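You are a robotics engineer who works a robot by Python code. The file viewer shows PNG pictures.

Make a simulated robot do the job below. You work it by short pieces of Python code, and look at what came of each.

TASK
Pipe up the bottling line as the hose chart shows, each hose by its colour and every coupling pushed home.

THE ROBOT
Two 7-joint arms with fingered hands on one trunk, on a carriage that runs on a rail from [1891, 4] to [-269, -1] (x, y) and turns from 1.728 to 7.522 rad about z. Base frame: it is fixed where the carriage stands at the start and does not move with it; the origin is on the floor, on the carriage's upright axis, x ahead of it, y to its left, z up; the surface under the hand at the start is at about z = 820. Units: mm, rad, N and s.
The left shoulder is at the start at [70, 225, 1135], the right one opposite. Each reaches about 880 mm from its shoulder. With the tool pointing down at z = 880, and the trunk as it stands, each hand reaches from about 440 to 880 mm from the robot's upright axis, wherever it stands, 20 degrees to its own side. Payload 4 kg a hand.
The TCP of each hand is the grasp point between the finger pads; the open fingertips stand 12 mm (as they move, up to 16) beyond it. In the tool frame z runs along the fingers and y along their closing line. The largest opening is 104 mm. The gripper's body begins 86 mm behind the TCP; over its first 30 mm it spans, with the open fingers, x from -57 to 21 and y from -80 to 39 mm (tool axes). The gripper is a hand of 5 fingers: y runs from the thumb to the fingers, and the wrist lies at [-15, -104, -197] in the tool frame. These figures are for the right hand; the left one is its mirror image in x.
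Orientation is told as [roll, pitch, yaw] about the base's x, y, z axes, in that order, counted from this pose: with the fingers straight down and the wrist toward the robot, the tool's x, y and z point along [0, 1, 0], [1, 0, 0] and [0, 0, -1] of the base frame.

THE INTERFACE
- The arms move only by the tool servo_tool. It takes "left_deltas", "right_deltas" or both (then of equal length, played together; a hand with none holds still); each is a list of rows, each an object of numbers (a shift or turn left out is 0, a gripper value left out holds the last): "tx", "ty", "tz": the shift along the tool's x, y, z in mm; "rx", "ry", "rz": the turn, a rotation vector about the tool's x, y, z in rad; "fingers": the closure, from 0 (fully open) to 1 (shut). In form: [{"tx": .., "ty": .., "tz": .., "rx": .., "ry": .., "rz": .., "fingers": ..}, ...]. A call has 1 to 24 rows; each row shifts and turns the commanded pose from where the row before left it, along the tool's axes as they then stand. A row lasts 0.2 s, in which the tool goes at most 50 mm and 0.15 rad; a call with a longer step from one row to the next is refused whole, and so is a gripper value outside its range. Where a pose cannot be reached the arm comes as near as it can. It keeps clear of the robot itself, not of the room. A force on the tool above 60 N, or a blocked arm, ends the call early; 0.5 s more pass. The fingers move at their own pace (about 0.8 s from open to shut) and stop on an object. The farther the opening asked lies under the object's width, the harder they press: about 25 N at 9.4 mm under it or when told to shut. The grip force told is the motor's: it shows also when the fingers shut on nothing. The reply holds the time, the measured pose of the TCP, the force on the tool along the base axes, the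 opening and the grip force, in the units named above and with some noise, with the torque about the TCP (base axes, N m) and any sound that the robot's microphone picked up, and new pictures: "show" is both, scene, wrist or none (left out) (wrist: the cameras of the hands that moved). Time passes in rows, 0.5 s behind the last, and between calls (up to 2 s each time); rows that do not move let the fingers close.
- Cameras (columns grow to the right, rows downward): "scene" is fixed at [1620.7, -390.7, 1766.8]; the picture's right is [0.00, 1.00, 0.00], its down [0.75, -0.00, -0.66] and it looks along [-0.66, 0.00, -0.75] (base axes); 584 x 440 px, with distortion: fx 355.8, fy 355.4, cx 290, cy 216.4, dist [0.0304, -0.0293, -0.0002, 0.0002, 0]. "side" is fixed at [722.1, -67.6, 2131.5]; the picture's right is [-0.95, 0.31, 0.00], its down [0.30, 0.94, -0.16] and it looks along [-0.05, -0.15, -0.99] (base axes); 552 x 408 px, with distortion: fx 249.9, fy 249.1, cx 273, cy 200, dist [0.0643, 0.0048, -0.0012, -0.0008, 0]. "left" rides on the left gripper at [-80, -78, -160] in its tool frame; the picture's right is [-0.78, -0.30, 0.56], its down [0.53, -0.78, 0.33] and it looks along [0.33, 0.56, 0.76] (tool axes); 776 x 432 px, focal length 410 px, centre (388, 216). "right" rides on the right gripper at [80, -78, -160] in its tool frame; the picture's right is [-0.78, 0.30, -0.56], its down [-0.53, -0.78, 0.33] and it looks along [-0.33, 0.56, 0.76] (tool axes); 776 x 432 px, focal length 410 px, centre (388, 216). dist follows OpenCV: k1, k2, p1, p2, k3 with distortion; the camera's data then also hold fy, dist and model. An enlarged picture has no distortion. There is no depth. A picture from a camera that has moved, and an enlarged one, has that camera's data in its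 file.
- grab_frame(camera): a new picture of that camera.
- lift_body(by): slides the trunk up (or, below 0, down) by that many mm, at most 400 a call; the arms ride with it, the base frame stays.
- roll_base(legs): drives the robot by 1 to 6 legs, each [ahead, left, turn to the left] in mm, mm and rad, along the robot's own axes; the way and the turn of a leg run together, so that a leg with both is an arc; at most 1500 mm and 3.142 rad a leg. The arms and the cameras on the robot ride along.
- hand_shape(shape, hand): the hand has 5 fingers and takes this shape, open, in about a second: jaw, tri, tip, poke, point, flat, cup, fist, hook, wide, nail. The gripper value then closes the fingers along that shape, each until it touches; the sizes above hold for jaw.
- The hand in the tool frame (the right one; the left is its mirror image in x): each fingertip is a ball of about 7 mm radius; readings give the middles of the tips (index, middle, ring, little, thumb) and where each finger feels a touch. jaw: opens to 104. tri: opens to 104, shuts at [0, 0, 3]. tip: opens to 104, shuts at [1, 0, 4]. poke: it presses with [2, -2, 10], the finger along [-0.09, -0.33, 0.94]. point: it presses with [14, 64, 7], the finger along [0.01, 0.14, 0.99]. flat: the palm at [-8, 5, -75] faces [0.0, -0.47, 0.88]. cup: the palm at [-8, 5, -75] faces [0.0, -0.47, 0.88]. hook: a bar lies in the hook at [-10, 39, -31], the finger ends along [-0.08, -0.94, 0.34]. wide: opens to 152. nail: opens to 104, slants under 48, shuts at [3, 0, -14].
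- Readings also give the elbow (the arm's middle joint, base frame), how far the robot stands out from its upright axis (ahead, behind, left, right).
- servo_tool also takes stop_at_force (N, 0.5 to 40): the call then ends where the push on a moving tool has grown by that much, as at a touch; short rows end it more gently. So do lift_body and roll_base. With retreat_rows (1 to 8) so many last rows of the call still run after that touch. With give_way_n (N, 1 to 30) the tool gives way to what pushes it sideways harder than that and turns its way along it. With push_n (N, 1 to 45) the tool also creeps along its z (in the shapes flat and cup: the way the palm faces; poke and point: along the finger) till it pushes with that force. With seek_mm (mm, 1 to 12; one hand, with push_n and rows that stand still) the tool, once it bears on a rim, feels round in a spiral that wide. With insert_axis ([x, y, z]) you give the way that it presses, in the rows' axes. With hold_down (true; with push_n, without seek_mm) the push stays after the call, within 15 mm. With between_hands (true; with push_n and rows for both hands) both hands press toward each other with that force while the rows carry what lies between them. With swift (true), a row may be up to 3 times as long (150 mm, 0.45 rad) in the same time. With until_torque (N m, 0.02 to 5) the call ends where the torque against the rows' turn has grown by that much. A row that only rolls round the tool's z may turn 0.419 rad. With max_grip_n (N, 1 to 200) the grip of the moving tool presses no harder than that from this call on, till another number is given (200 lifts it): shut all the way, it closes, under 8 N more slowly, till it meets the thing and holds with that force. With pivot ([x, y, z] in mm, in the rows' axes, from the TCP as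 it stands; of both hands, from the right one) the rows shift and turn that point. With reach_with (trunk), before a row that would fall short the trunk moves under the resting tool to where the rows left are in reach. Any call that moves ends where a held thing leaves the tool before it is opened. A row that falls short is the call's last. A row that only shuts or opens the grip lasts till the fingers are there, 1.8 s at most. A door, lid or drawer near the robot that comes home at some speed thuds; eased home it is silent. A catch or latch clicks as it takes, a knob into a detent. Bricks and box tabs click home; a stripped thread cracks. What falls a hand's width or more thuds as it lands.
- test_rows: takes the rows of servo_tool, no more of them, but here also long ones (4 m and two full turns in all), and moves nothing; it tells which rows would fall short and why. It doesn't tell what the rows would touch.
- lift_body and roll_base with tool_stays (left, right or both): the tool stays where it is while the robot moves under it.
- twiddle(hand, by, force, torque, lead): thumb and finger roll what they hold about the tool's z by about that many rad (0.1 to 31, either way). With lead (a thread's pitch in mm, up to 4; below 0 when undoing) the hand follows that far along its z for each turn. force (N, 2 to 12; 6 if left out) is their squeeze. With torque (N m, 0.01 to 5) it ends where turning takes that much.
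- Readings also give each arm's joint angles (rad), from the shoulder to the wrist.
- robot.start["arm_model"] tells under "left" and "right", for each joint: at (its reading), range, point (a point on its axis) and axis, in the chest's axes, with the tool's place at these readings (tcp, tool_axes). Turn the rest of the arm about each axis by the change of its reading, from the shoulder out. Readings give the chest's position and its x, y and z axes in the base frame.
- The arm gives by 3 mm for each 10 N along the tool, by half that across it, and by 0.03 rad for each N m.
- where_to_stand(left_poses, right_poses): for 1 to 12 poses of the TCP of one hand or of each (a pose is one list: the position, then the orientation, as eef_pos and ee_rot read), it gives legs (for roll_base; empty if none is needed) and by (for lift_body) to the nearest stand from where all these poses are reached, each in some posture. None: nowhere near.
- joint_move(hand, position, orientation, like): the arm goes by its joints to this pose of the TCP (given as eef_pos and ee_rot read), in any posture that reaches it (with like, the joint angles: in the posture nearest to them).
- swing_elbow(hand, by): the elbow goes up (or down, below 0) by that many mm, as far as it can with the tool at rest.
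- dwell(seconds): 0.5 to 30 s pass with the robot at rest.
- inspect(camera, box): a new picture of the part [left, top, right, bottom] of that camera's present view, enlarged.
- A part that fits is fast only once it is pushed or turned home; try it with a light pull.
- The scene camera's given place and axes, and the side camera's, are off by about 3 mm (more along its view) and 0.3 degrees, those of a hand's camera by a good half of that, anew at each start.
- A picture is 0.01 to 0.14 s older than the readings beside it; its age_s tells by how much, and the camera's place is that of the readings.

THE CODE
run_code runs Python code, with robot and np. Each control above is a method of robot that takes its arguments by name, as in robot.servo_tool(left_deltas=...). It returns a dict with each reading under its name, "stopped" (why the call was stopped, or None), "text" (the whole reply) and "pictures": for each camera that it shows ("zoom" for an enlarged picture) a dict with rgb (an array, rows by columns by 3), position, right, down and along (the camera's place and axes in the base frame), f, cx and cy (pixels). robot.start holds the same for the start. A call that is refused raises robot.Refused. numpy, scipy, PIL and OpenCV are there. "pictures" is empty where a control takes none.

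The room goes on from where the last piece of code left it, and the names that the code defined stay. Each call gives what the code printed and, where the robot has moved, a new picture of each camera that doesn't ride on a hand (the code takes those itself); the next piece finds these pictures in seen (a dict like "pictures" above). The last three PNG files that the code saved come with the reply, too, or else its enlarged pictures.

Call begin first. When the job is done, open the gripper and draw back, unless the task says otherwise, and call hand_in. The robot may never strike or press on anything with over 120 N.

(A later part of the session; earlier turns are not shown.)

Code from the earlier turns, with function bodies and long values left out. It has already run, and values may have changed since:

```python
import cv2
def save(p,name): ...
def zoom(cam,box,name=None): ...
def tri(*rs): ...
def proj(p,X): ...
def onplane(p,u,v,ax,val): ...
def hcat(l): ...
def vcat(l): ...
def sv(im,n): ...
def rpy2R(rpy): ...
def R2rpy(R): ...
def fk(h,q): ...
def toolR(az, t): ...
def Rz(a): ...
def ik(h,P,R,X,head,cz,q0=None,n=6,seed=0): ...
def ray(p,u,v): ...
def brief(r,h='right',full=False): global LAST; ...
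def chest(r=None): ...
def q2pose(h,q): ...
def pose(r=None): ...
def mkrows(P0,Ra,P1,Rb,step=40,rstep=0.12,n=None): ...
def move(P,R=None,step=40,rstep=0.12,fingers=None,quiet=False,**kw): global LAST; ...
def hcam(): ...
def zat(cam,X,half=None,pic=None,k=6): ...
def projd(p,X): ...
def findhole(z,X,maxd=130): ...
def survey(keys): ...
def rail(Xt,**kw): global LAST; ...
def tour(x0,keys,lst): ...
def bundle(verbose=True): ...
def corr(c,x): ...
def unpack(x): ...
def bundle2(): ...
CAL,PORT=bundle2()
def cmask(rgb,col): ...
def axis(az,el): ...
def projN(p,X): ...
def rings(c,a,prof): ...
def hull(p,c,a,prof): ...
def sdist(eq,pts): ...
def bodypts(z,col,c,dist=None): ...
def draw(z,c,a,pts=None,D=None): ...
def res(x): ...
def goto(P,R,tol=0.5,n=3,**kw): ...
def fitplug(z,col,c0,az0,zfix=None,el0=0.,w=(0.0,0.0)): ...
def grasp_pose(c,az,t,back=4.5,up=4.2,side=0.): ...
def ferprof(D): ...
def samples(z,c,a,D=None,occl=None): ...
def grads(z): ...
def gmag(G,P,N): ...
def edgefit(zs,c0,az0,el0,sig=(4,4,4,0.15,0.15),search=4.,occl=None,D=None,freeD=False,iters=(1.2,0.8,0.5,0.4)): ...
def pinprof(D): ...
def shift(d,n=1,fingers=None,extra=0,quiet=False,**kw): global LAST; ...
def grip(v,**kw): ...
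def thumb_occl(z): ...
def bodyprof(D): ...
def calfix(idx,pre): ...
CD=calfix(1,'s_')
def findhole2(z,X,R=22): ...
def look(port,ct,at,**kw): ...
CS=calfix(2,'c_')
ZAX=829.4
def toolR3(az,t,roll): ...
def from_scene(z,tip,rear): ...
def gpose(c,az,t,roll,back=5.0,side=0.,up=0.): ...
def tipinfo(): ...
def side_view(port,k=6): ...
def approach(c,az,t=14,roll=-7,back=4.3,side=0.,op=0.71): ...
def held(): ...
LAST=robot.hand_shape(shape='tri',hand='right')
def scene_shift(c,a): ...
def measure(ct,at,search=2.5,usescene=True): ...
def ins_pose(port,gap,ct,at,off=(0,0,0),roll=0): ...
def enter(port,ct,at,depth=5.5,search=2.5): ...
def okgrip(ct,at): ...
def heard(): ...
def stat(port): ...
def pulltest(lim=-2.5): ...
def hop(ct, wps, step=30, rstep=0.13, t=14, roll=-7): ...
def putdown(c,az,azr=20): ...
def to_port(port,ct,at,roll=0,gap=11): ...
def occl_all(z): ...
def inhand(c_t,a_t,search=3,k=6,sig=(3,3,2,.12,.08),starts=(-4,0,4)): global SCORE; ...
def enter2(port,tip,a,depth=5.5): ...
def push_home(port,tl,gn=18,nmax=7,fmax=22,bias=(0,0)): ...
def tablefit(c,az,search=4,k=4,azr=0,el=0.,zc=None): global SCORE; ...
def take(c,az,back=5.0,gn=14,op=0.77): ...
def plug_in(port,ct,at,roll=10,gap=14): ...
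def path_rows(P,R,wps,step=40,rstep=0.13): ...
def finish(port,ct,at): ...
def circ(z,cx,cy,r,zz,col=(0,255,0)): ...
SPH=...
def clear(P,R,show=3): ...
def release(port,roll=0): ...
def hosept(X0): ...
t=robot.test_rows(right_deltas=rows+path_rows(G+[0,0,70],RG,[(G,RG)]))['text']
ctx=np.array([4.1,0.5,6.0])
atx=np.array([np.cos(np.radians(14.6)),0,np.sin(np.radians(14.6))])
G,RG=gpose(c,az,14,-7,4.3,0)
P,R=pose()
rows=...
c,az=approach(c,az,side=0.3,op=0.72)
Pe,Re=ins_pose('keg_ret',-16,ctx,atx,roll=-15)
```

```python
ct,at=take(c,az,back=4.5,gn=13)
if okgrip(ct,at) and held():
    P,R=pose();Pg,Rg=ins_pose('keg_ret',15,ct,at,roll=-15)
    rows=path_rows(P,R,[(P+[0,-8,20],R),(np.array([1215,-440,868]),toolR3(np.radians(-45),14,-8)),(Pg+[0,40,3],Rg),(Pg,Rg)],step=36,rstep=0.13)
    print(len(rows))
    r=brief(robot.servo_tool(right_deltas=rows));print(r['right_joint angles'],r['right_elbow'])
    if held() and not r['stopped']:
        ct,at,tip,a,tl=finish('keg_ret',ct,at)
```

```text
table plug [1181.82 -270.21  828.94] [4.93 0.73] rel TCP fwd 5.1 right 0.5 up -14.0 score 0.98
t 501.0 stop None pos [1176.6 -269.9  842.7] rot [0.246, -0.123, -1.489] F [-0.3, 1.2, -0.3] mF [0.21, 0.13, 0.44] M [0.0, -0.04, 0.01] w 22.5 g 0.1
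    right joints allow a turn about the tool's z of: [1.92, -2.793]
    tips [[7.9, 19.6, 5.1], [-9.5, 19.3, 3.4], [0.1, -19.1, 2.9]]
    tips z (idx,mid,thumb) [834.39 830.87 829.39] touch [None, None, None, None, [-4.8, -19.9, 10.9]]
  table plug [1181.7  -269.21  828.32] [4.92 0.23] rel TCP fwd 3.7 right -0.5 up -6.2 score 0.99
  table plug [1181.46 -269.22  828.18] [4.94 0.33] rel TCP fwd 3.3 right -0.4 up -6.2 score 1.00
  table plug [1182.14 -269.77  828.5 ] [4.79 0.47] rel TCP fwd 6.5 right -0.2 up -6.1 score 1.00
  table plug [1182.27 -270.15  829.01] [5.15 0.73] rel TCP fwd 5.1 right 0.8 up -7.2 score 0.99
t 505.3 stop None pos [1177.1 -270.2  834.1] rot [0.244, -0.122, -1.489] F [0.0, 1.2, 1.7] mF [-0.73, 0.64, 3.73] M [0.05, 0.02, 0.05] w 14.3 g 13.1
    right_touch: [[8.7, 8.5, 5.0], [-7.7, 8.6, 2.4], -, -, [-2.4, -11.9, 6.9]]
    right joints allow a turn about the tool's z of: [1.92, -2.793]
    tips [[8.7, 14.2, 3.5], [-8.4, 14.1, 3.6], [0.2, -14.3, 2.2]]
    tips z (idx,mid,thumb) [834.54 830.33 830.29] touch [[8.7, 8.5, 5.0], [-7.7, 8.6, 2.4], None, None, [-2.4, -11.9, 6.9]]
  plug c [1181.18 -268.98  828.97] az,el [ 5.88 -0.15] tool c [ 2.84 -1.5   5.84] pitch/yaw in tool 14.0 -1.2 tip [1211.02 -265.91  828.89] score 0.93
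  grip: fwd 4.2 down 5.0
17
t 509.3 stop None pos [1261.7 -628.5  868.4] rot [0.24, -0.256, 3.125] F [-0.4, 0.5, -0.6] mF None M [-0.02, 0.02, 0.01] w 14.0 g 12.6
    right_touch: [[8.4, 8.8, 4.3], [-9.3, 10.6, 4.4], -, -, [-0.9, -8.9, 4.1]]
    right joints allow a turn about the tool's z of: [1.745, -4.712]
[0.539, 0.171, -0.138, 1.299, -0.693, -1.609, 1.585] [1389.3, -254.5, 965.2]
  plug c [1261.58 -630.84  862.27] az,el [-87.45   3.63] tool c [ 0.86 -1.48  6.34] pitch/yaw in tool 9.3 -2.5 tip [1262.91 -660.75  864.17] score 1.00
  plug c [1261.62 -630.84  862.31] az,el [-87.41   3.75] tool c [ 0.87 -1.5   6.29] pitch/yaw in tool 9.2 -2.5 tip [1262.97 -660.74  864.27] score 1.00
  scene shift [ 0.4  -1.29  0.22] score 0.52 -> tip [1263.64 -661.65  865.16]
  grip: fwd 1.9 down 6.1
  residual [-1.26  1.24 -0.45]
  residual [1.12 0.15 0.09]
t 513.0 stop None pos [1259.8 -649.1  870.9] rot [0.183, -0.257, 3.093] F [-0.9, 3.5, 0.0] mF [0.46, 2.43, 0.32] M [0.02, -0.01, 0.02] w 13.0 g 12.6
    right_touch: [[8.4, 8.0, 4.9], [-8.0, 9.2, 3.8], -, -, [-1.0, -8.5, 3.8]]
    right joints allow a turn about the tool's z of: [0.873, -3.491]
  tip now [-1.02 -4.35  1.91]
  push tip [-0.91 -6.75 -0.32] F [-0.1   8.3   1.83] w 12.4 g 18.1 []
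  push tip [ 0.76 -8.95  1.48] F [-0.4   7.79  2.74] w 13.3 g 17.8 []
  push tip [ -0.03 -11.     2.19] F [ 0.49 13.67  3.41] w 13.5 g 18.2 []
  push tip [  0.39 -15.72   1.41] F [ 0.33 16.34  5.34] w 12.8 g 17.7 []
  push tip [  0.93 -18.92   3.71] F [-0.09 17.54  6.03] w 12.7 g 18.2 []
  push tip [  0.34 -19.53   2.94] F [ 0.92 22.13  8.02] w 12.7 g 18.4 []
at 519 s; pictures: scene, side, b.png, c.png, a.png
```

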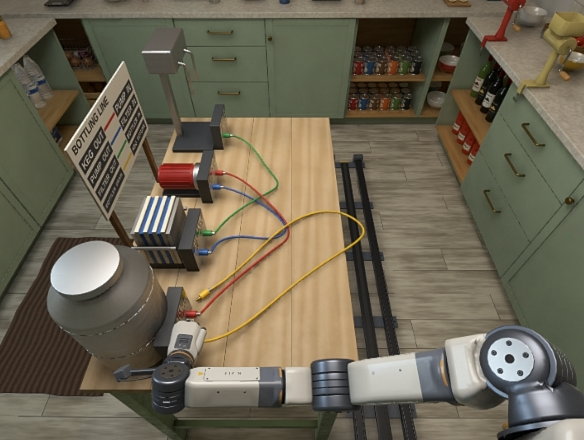

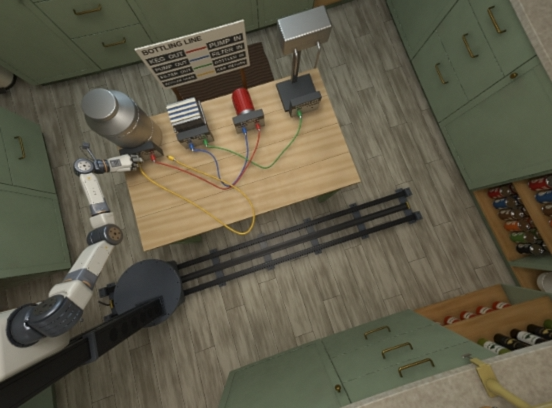

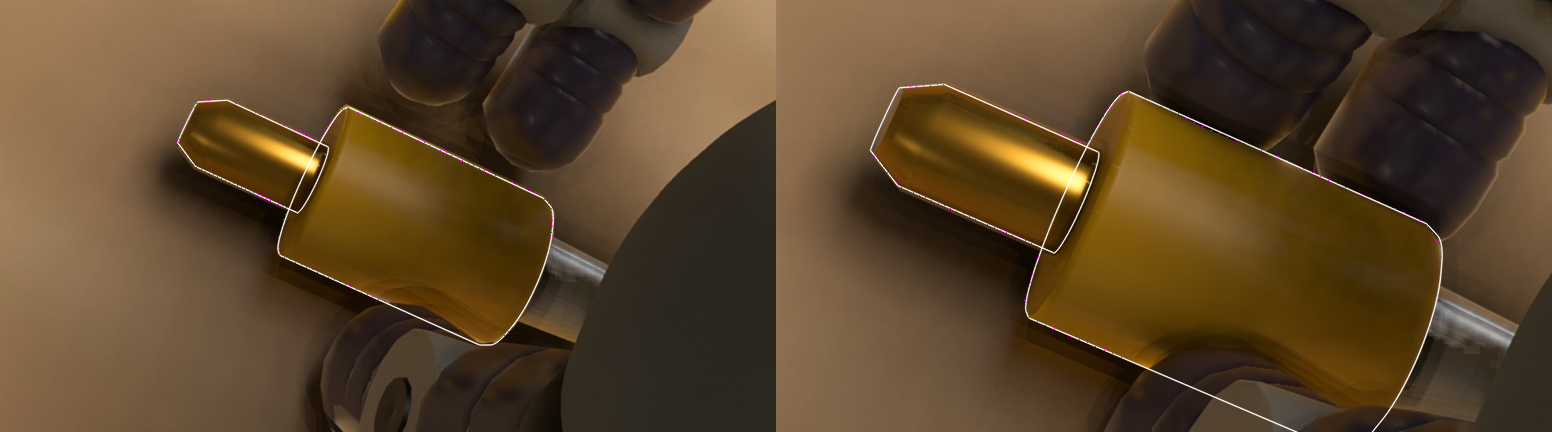

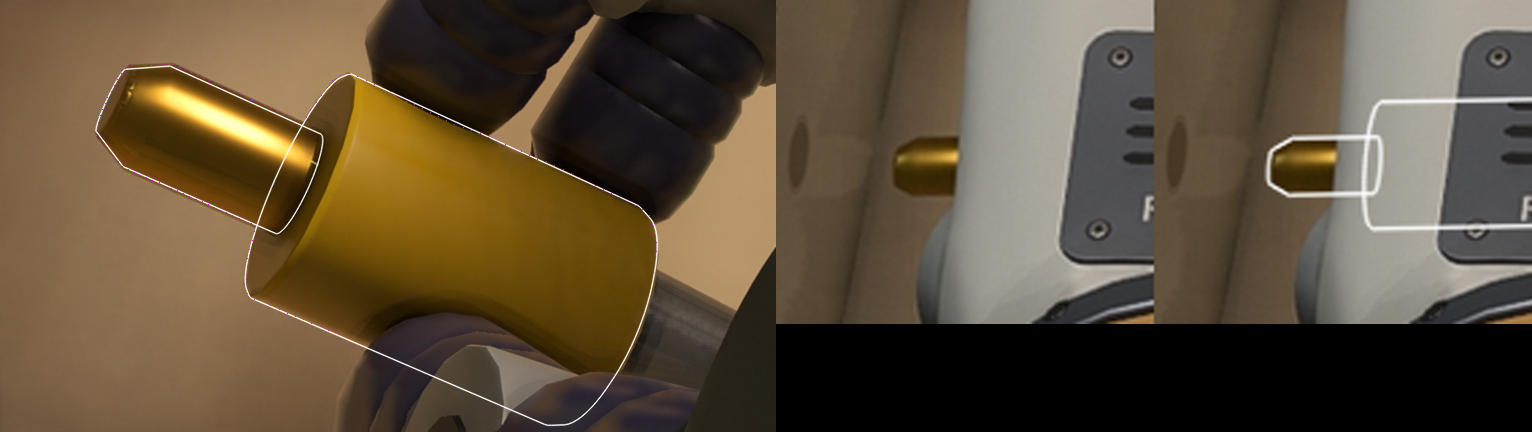

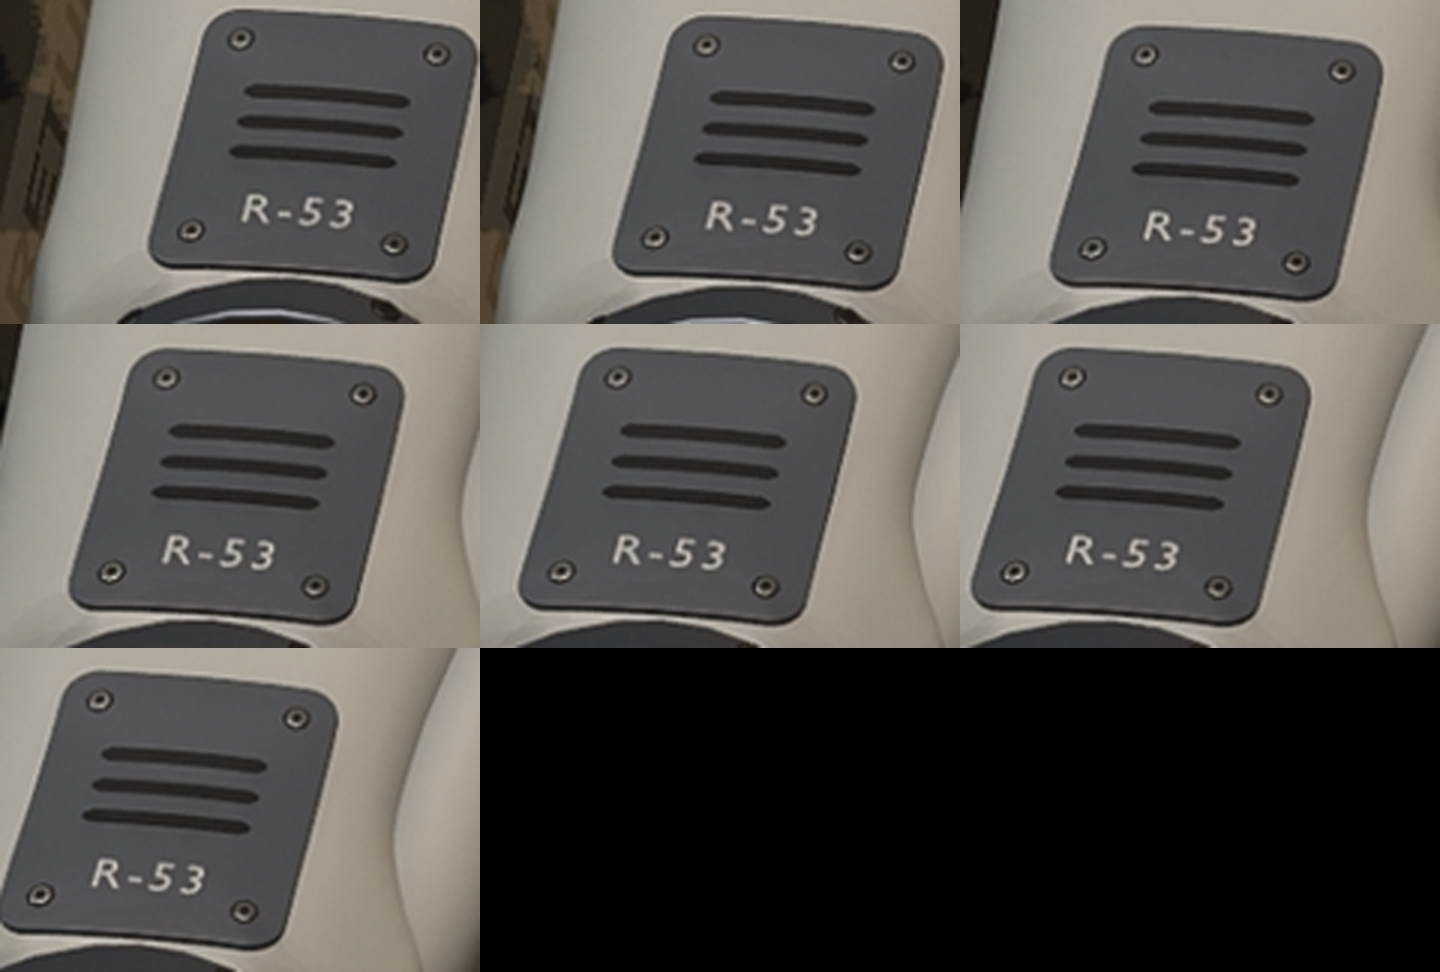

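```python
print([l for l in LAST['text'].split('\n') if l.startswith('right')])
P,R=pose()
z1=corr(zat('right',PORT['keg_ret']+[0,16,0],k=5),CAL)
z2=corr(zat('side',PORT['keg_ret']+[0,16,0],k=6),CD)
i1=z1['rgb'].copy()
cc=PORT['keg_ret']+[0,14,0]
i1=draw(z1,cc,np.array([0,-1.,0]))
u,v=proj(z2,cc).astype(int)
i2=cv2.resize(z2['rgb'][v-50:v+50,u-70:u+70],None,fx=4.3,fy=4.3,interpolation=cv2.INTER_CUBIC)
sv(hcat([i1,i2]),'a.png')
print((P+np.array(LAST['right_fingertips'])@R.T)-PORT['keg_ret'])
```

```text
['right_eef_pos: [1261.8, -664.3, 872.1]', 'right_ee_rot: [0.178, -0.264, 3.076]', 'right_contact_force: [0.9, 22.6, 7.1]', 'right_mean force: [0.92, 22.13, 8.02]', 'right_moment: [0.05, -0.02, -0.19]', 'right_gripper_width: 12.7', 'right_gripper_force: 18.4', 'right_shape: tri', 'right_fingertips: [[7.8, 12.1, 3.1], [-8.4, 14.4, 2.8], [-24.6, -3.5, -66.0], [-37.1, -6.1, -71.5], [-7.9, -13.0, 1.9]]', 'right_touch: [[8.7, 9.0, 4.8], [-8.7, 9.1, 5.7], -, -, [-6.7, -7.7, 3.1]]', 'right_joint angles: [0.747, 0.127, -0.145, 0.956, -0.728, -1.59, 1.644]', 'right_elbow: [1406.3, -308.5, 1007.4]', "right joints allow a turn about the tool's z of: [0.524, -3.142]"]
[[-12.06   6.01   9.72]
 [-13.89  22.16   7.83]
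 [ 22.08  47.99  65.76]
 [ 26.28  61.01  68.17]
 [ 12.73  20.08   1.62]]
at 519 s; pictures: a.png
```

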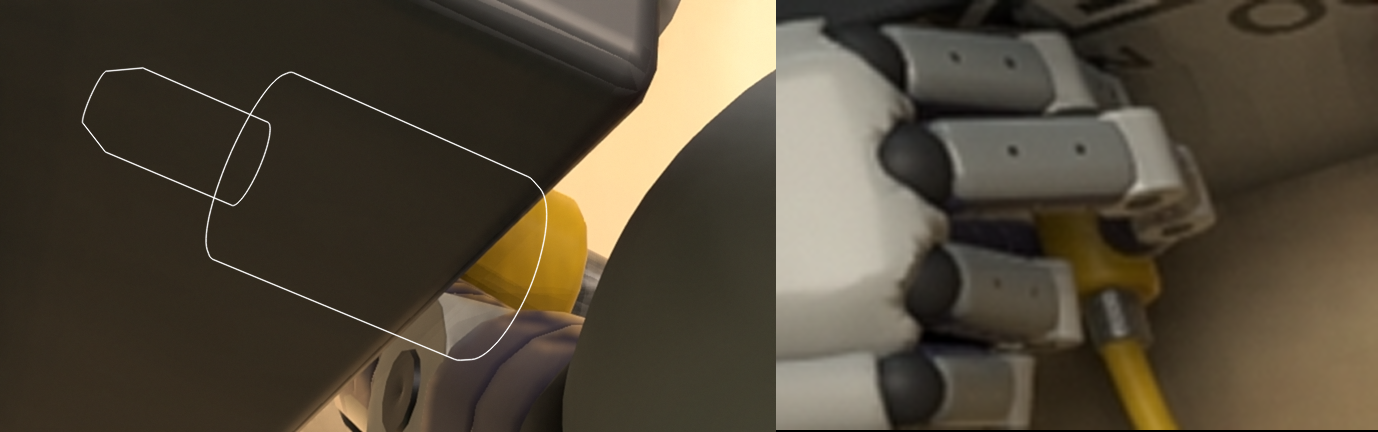

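```python
for i in range(6):
    F=np.array(LAST.get('right_mean force') or LAST['right_contact_force'])
    if F[1]<4.5: break
    shift([float(np.clip(F[0]*.3,-1,1)),float(np.clip((F[1]-2.5)*0.3,0.8,4)),float(np.clip(F[2]*.3,-2,2))],extra=2,quiet=True)
    print(LAST['right_eef_pos'],LAST['right_mean force'],heard())
grip(0.72)
shift([0,9,0],n=2,extra=1,stop_at_force=4)
def look_port(port):
    z1=corr(zat('right',PORT[port]+[0,16,0],k=5),CAL)
    z2=corr(zat('side',PORT[port]+[0,16,0],k=6),CD)
    cc=PORT[port]+[0,14,0]
    i1=draw(z1,cc,np.array([0,-1.,0]))
    u,v=proj(z2,cc).astype(int)
    i2=cv2.resize(draw(z2,cc,np.array([0,-1.,0]))[v-50:v+50,u-70:u+70],None,fx=4.3,fy=4.3,interpolation=cv2.INTER_CUBIC)
    return hcat([i1,i2])
sv(look_port('keg_ret'),'a.png')
P,R=pose();print((P+np.array(LAST['right_fingertips'])@R.T)[[0,1,4]]-PORT['keg_ret'])
```

```text
[1262.0, -663.8, 872.3] [-1.4, 16.14, 5.32] []
[1261.4, -663.3, 873.1] [-0.67, 9.96, 1.7] []
[1261.3, -662.5, 873.2] [-1.75, 4.54, 1.76] []
[1261.2, -662.4, 873.2] [0.51, 3.12, 0.79] []
t 523.3 stop None pos [1261.8 -664.3  871.9] rot [0.182, -0.258, 3.09] F [0.3, 1.8, 0.4] mF [0.28, 1.78, 0.33] M [0.03, 0.02, -0.06] w 32.2 g 0.0
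    right_touch: [[14.8, 24.9, 5.1], -, -, -, -]
    right joints allow a turn about the tool's z of: [0.698, -3.316]
    tips [[9.6, 26.0, 4.6], [-8.6, 21.9, 4.6], [-0.4, -22.7, 3.2]]
t 524.1 stop None pos [1262.8 -654.8  870.9] rot [0.182, -0.258, 3.09] F [-0.3, -0.7, 0.0] mF None M [-0.02, -0.02, -0.01] w 29.2 g 0.0
    right joints allow a turn about the tool's z of: [0.873, -3.491]
[[-20.85  14.49  10.38]
 [-20.73  31.71   6.68]
 [ 22.94  21.37  -1.22]]
at 524 s; pictures: scene, side, a.png
```

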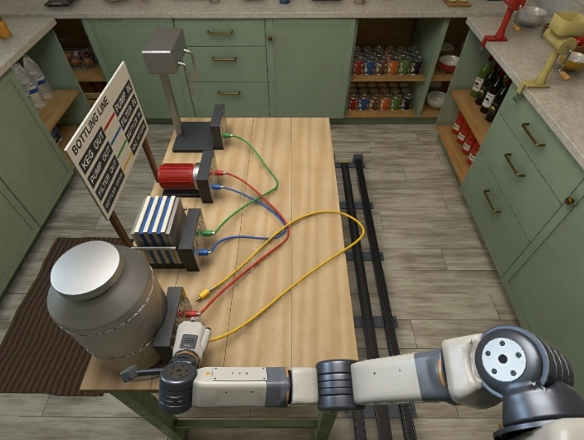

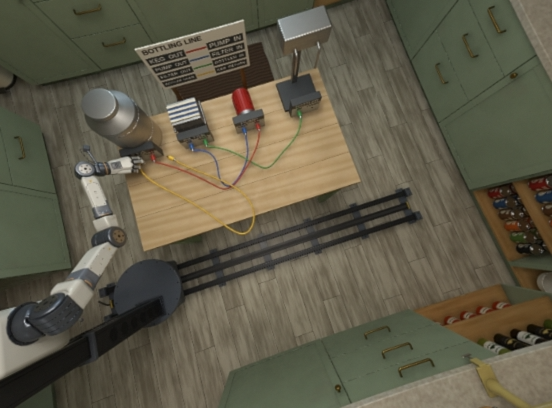

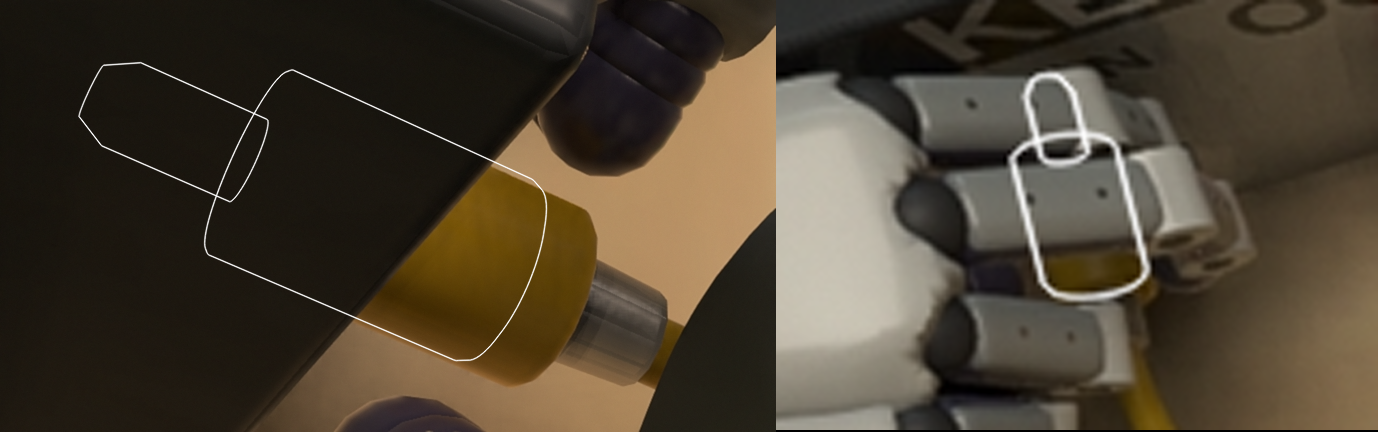

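```python
shift([-0.5,0,-4.0],extra=1,quiet=True)
P,R=pose();print((P+np.array(LAST['right_fingertips'])@R.T)[[0,1,4]]-PORT['keg_ret'])
grip(1.0,max_grip_n=22)
def push_force(port,nmax=8,fmax=21,gn=22,stepy=2.5):
    for i in range(nmax):
        F=np.array(LAST.get('right_mean force') or LAST['right_contact_force'])
        lat=np.clip(F[[0,2]]*0.35,-1.5,1.5)
        shift([lat[0],-stepy,lat[1]],n=1,extra=2,max_grip_n=gn,quiet=True)
        F=np.array(LAST.get('right_mean force') or LAST['right_contact_force']);P,R=pose()
        T=(P+np.array(LAST['right_fingertips'])@R.T)[[0,1,4]]-PORT[port]
        print('  push',P-PORT[port],'F',F,'M',LAST['right_moment'],'w',LAST['right_gripper_width'],'g',LAST['right_gripper_force'],'tips y',T[:,1],heard())
        if heard() or F[1]>fmax or T[0,1]<7.5 or LAST['stopped']: break
push_force('keg_ret')
sv(look_port('keg_ret'),'a.png')
```

```text
[[-23.15  13.7    6.86]
 [-23.03  30.92   3.2 ]
 [ 20.64  20.57  -4.72]]
t 526.3 stop None pos [1260.1 -655.1  866.9] rot [0.18, -0.26, 3.088] F [-2.8, 1.2, -0.1] mF [-1.06, 0.4, 0.24] M [-0.02, 0.0, -0.09] w 12.3 g 22.2
    right_touch: [[9.9, 8.6, 3.6], [-8.0, 8.9, 2.9], -, -, [0.4, -8.4, 3.4]]
    right joints allow a turn about the tool's z of: [0.873, -3.491]
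    tips [[9.3, 13.1, 4.5], [-8.2, 14.1, 2.9], [0.0, -14.4, 1.8]]
  push [-0.63 23.02  4.47] F [-1.93  4.24  0.25] M [-0.01, 0.02, -0.05] w 12.3 g 22.4 tips y [13.82 32.04 23.17] []
  push [-1.83 22.32  3.07] F [-0.47  7.73  0.41] M [0.02, 0.03, -0.07] w 12.2 g 22.0 tips y [13.12 31.35 22.47] []
  push [-1.73 21.12  3.57] F [-0.63 12.11  0.37] M [0.01, -0.03, -0.07] w 12.3 g 22.4 tips y [11.11 30.17 22.11] []
  push [-1.73 20.42  3.27] F [-0.76 15.44  0.76] M [0.01, 0.03, -0.09] w 12.4 g 22.5 tips y [12.09 29.48 21.42] []
  push [-0.93 18.42  3.87] F [ 0.26 17.56  0.57] M [0.02, 0.0, -0.14] w 12.2 g 21.8 tips y [10.09 27.65 20.74] []
  push [-2.53 16.62  4.37] F [-0.13 18.52 -0.17] M [-0.06, -0.03, -0.12] w 11.7 g 22.4 tips y [ 7.64 25.92 21.08] []
  push [-1.93 15.62  3.47] F [ 0.43 22.11  1.2 ] M [-0.01, -0.02, -0.21] w 11.7 g 21.5 tips y [ 5.5  24.96 21.6 ] []
at 532 s; pictures: scene, side, a.png
```

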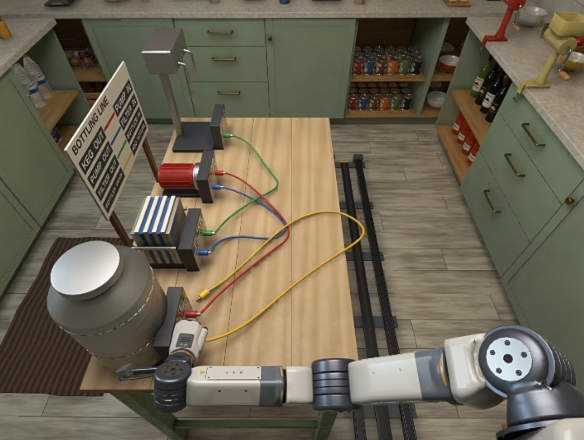

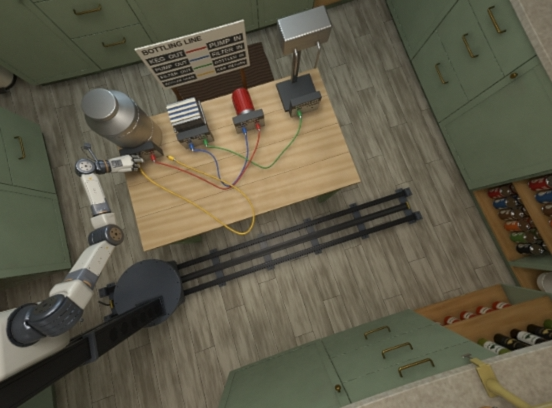

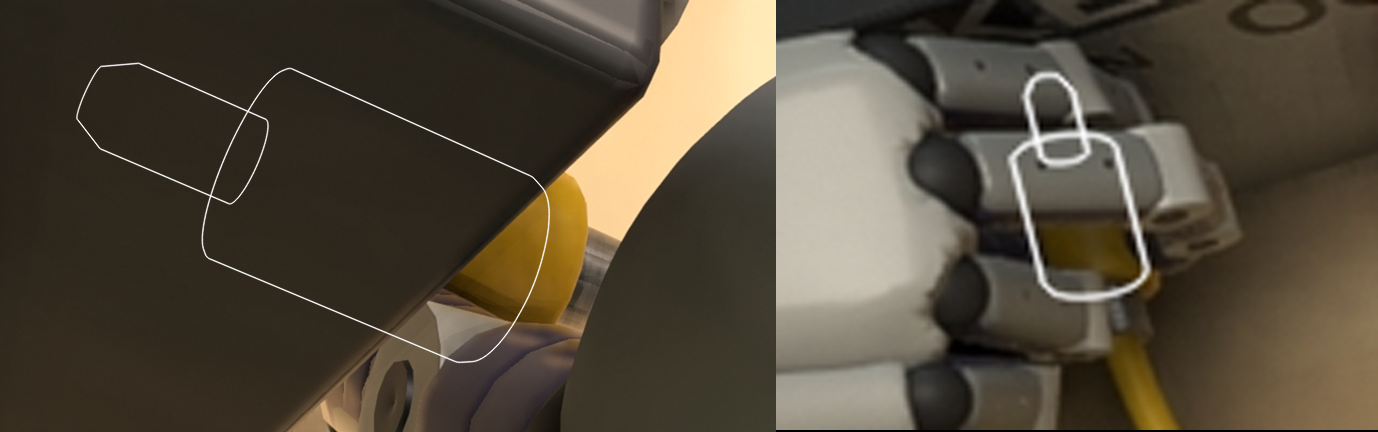

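```python
def unload():
    for i in range(6):
        F=np.array(LAST.get('right_mean force') or LAST['right_contact_force'])
        if F[1]<4.5: break
        shift([float(np.clip(F[0]*.3,-1,1)),float(np.clip((F[1]-2.5)*0.3,0.8,4)),float(np.clip(F[2]*.3,-2,2))],extra=2,quiet=True)
        print(LAST['right_eef_pos'],LAST['right_mean force'],heard())
unload()
grip(0.72)
shift([0,7,0],n=2,extra=1,stop_at_force=4,quiet=True)
P,R=pose()
Rn=Rz(np.radians(-9))@R
Pn=PORT['keg_ret']+[-0.5,22.5,3.3]
print(clear(Pn,Rn),[o for o in clear(Pn,Rn,80) if o[1]=='cam'][:2])
move(Pn,Rn,rstep=0.06)
P,R=pose();print((P+np.array(LAST['right_fingertips'])@R.T)[[0,1,4]]-PORT['keg_ret'])
sv(look_port('keg_ret'),'a.png')
```

```text
[1259.5, -661.7, 867.4] [-0.8, 16.19, 0.85] []
[1259.1, -661.3, 868.8] [-1.9, 8.09, -0.34] []
[1259.1, -661.0, 868.7] [-0.51, 4.35, -0.34] []
t 536.1 stop None pos [1259.  -661.   868.8] rot [0.179, -0.259, 3.092] F [0.6, 0.5, 0.1] mF [-0.09, 0.73, -0.24] M [0.01, 0.01, 0.02] w 28.2 g 0.1
    right joints allow a turn about the tool's z of: [0.698, -3.316]
    tips [[9.0, 22.3, 3.4], [-10.0, 22.6, 4.2], [0.0, -23.5, 3.8]]
[(0.4, 'thenar', 'p1223'), (7.4, 'tip2', 'p1223'), (8.6, 'itip', 'p1223')] [(39.7, 'cam', 'keg'), (90.2, 'cam', 'p1223')]
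t 537.9 stop None pos [1260.6 -654.3  867.5] rot [0.182, -0.258, 2.938] F [0.6, -0.7, -0.7] mF None M [-0.01, 0.0, 0.0] w 27.6 g 0.1
    right joints allow a turn about the tool's z of: [0.524, -3.491]
    q [0.768, 0.103, -0.113, 0.909, -0.771, -1.665, 1.74] elbow [1413.4, -313.8, 1014.3] err [ 0.13 -0.92 -0.27]
[[-23.65  18.36   6.66]
 [-21.68  37.04   3.59]
 [ 20.55  18.35  -6.04]]
at 538 s; pictures: scene, side, a.png
```

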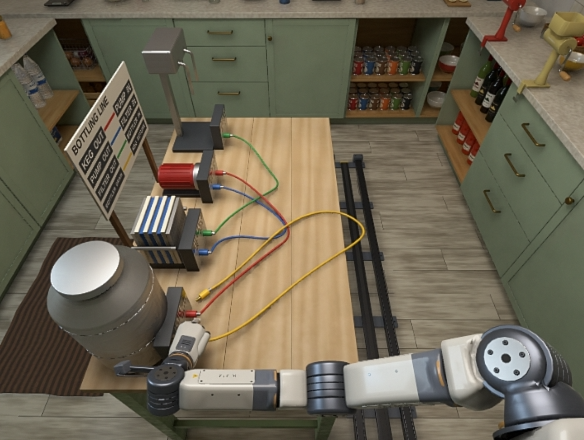

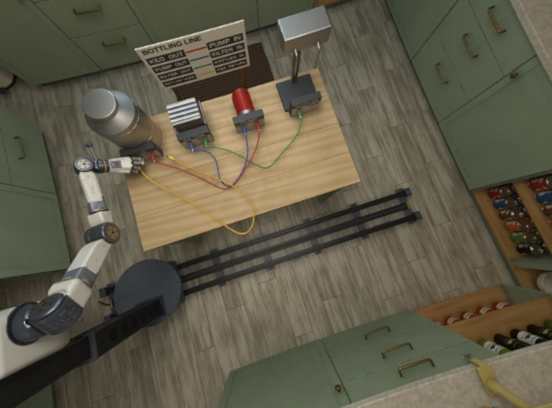

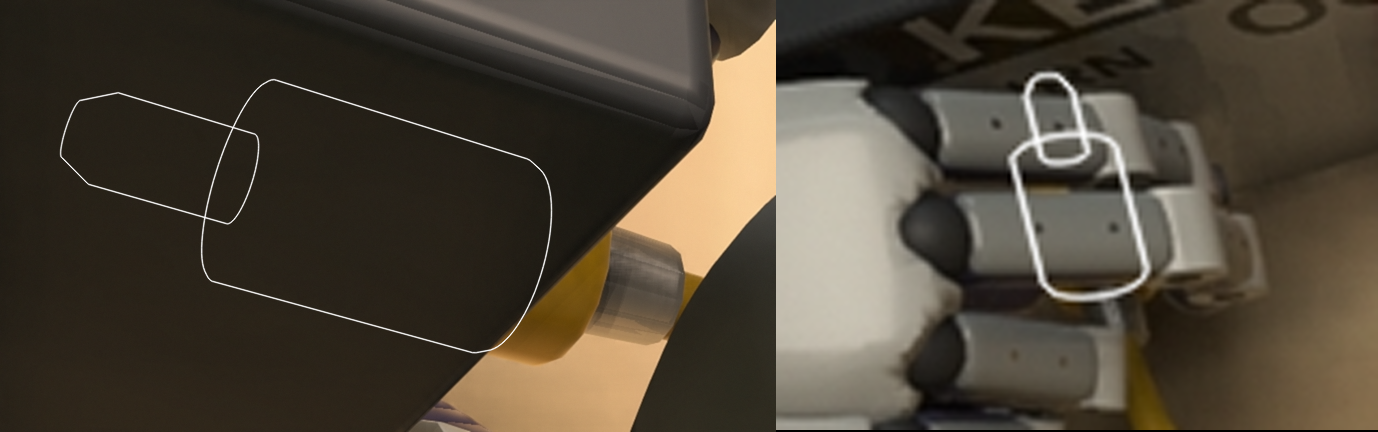

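```python
Rn=Rz(np.radians(-8))@toolR3(np.radians(-90),20,-13)
mid=np.array([0.3,0,3.2])
Pn=PORT['keg_ret']+[-0.8,22.3,0.0]-Rn@mid
print(Pn-PORT['keg_ret'],clear(Pn,Rn),clear(Pn+[0,-7,0],Rn))
move(Pn,Rn,rstep=0.06)
P,R=pose();print((P+np.array(LAST['right_fingertips'])@R.T)[[0,1,4]]-PORT['keg_ret'])
sv(look_port('keg_ret'),'a.png')
```

```text
[ 0.04 23.57  2.83] [(7.8, 'itip', 'p1223'), (10.6, 'ttip', 'p1223'), (13.3, 'idip', 'p1223')] [(0.8, 'itip', 'p1223'), (3.6, 'ttip', 'p1223'), (6.3, 'idip', 'p1223')]
t 539.2 stop None pos [1260.1 -654.2  865.4] rot [0.347, -0.232, 3.002] F [-0.4, 0.3, 0.6] mF None M [0.01, -0.01, 0.01] w 27.6 g 0.1
    right joints allow a turn about the tool's z of: [1.396, -4.363]
    q [0.616, 0.152, -0.141, 1.154, -0.716, -1.567, 1.765] elbow [1397.6, -276.5, 977.0] err [1.17 0.05 1.36]
[[-23.52  16.68   5.57]
 [-23.47  34.72  -0.49]
 [ 20.53  19.18  -7.41]]
at 539 s; pictures: scene, side, a.png
```

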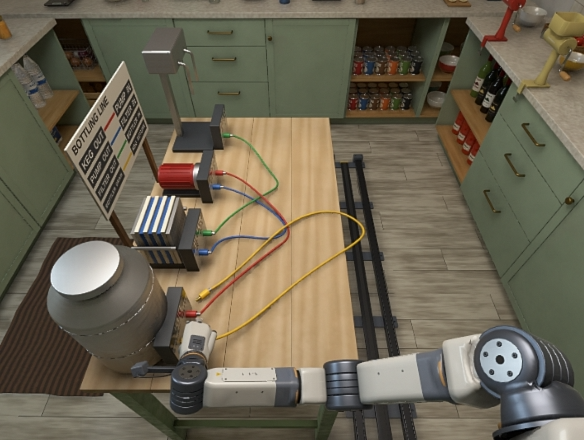

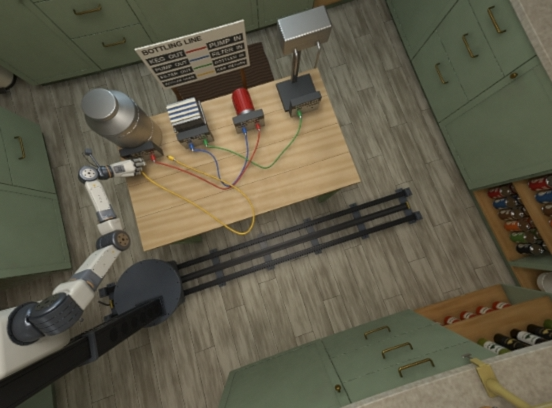

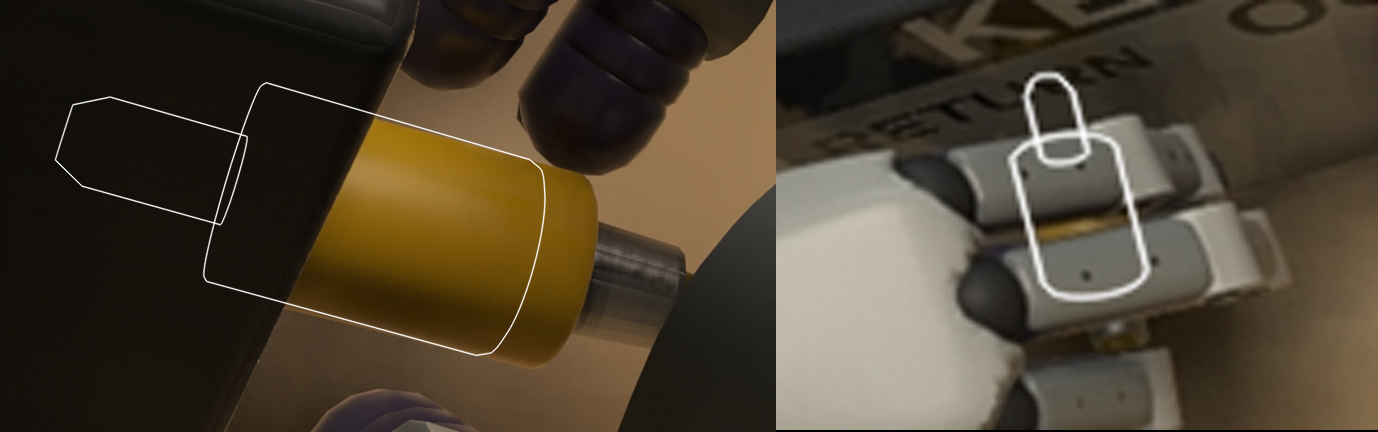

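```python
def wrench(port):
    F=np.array(LAST.get('right_mean force') or LAST['right_contact_force']);P,R=pose()
    M=np.array(LAST['right_moment'])+np.cross(P-(PORT[port]+[0,-5,0]),F)/1000
    T=(P+np.array(LAST['right_fingertips'])@R.T)[[0,1,4]]-PORT[port]
    print('  tcp',P-PORT[port],'F',F,'Mpin',np.round(M,2),'w',LAST['right_gripper_width'],'g',LAST['right_gripper_force'],'tips y',T[:,1],heard())
    return F,M,T
def push_m(port,nmax=9,fmax=22,gn=25,stepy=2.8):
    F,M,T=wrench(port)
    for i in range(nmax):
        # wanted change of side force on the tool so that the torque about the pin vanishes
        dFx=np.clip(M[2]/0.028,-6-F[0],6-F[0]);dFz=np.clip(-M[0]/0.028,-6-F[2],6-F[2])
        lat=np.clip(-np.array([dFx,dFz])*0.4,-1.8,1.8)
        shift([lat[0],-stepy,lat[1]],n=1,extra=2,max_grip_n=gn,quiet=True)
        F,M,T=wrench(port)
        if heard() or F[1]>fmax or T[0,1]<7.8 or LAST['stopped']: break
    return bool(heard())
shift([1,-0.5,1.2],extra=1,quiet=True)
grip(1.0,max_grip_n=25)
push_m('keg_ret')
sv(look_port('keg_ret'),'a.png')
```

```text
t 542.1 stop None pos [1262.3 -655.7  866.1] rot [0.345, -0.232, 3.004] F [0.3, -0.7, -0.6] mF [-0.32, -0.04, 0.16] M [-0.01, 0.01, 0.02] w 11.7 g 25.0
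    right_touch: [[7.9, 8.4, 4.1], [-8.1, 11.5, 1.7], -, -, [0.3, -8.5, 3.3]]
    right joints allow a turn about the tool's z of: [1.396, -4.363]
    tips [[7.8, 13.2, 4.1], [-8.2, 14.8, 3.8], [-0.9, -12.8, 3.0]]
  tcp [ 1.07 22.02  2.17] F [-0.32 -0.04  0.16] Mpin [-0.01  0.01  0.03] w 11.7 g 25.0 tips y [15.18 30.57 20.25] []
  tcp [-0.53 21.62  3.57] F [0.37 3.92 0.05] Mpin [-0.02 -0.01  0.03] w 11.7 g 25.2 tips y [15.47 30.21 20.2 ] []
  tcp [-0.23 20.72  2.67] F [ 0.48  8.21 -0.07] Mpin [-0.01 -0.02 -0.03] w 11.8 g 25.3 tips y [14.59 29.33 21.39] []
  tcp [-0.43 19.32  3.07] F [ 0.08 12.84 -0.03] Mpin [-0.06 -0.04 -0.04] w 11.7 g 25.2 tips y [13.26 28.01 19.93] []
  tcp [-0.13 17.02  2.37] F [-0.27 12.01  0.96] Mpin [-0.03 -0.04 -0.06] w 11.7 g 24.5 tips y [10.94 25.69 17.64] ['heard: snap']
at 545 s; pictures: scene, side, a.png
```

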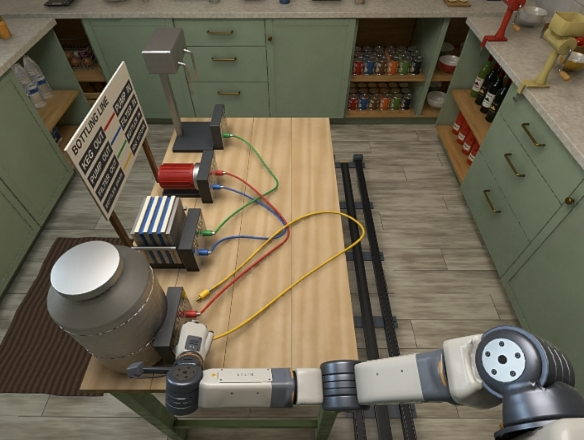

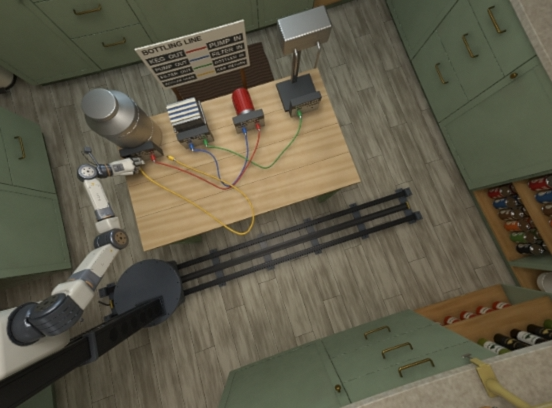

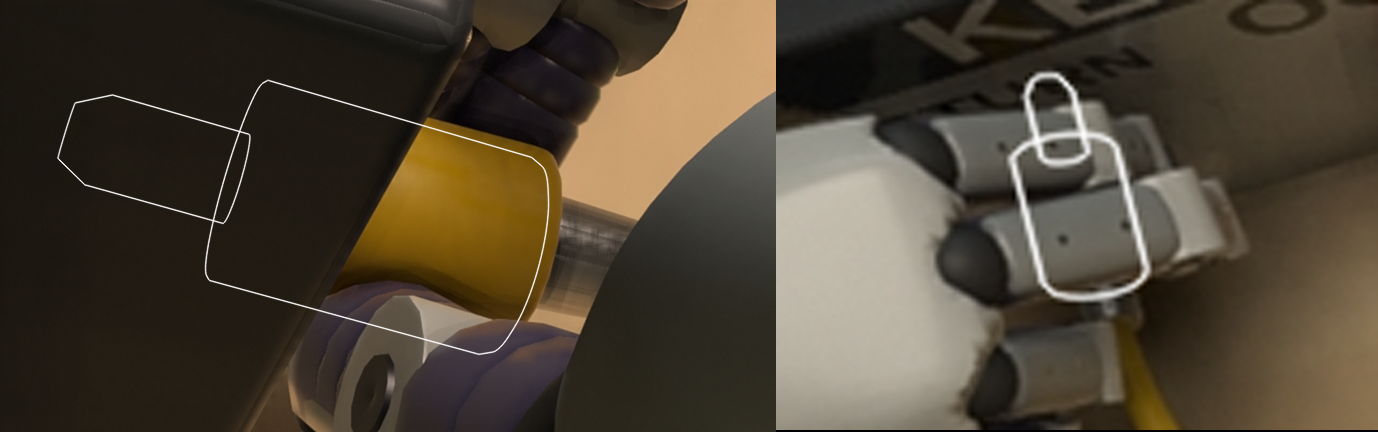

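```python
z=release('keg_ret',roll=-13)
shift([0,40,40],n=2,quiet=True)
sv(vcat([hcat([z,hcam()['rgb']]),hcat([side_view('keg_ret'),side_view('keg_out')])]),'a.png')
print(LAST['right_joint angles'],LAST['right_elbow'])
```

```text
pull [1262.1, -659.7, 866.0] [-1.18, 2.3, -0.27] []
    pull [1262.1, -659.3, 865.7] [-0.66, -0.8, 1.39] []
    pull [1261.7, -659.6, 866.1] [-0.91, -4.08, 0.53] []
t 549.4 stop None pos [1261.8 -659.9  866.1] rot [0.347, -0.232, 3.005] F [-0.1, 0.4, -0.4] mF [-0.08, -0.17, 0.24] M [-0.03, 0.0, 0.01] w 30.6 g 0.1
    right joints allow a turn about the tool's z of: [1.222, -4.014]
    tips [[7.8, 22.4, 4.0], [-8.9, 22.6, 4.3], [-0.3, -24.1, 3.3]]
t 551.9 stop None pos [1276.7 -604.9  935.6] rot [0.347, -0.232, 2.997] F [0.8, -0.2, 0.3] mF None M [-0.01, 0.04, 0.06] w 30.6 g 0.1
    right joints allow a turn about the tool's z of: [2.094, -5.236]
[0.487, 0.194, -0.131, 1.747, -0.744, -1.923, 1.464] [1381.2, -240.6, 955.0]
at 553 s; pictures: scene, side, a.png
```

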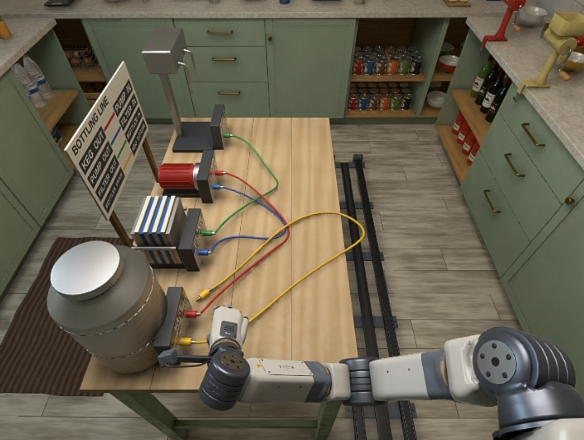

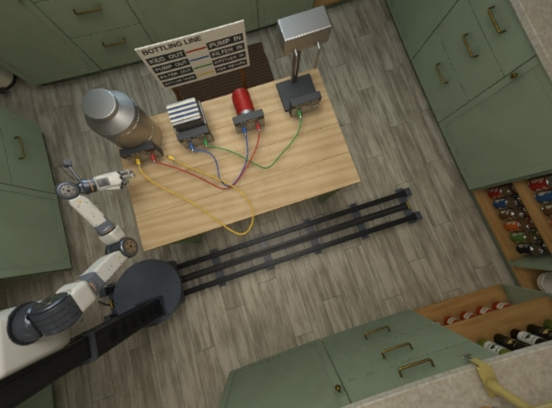

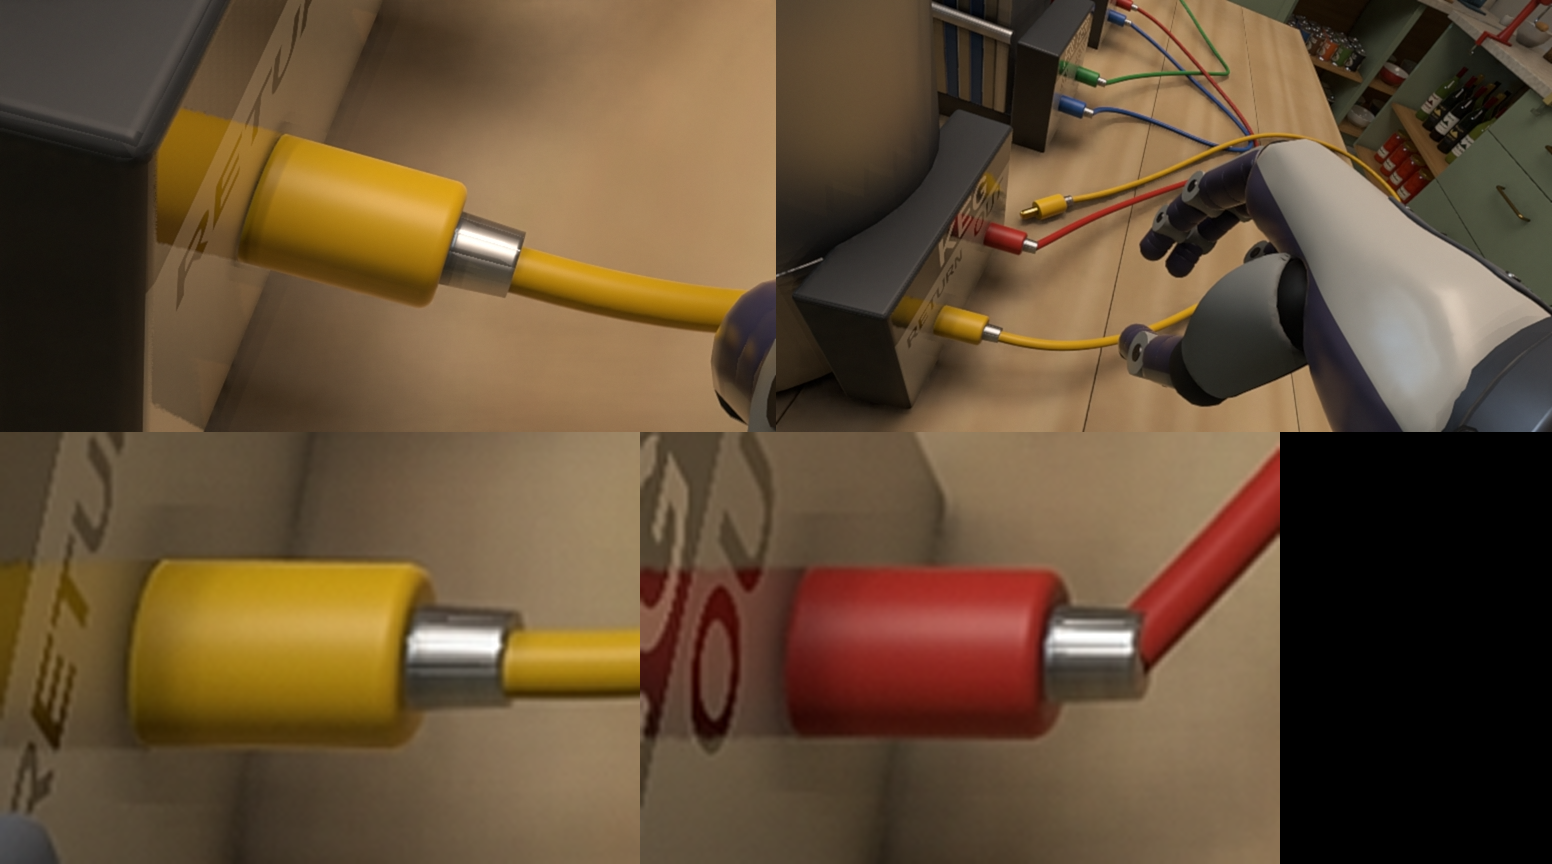

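```python
zq=corr(zat('scene',np.array([1100,-630,ZAX])),CS)
zw=zoom('scene',[170,150,400,360])
sv(hcat([zq['rgb'],zw['rgb']]),'a.png')
c,az,im=tablefit(np.array([1108,-655,ZAX]),np.radians(-50),search=10,azr=20,k=6);sv(im,'b.png')
```

```text
table plug [1107.2  -646.48  828.5 ] [-43.81   0.98] rel TCP fwd -66.0 right 175.9 up -148.4 score 1.00
at 553 s; pictures: a.png, b.png
```

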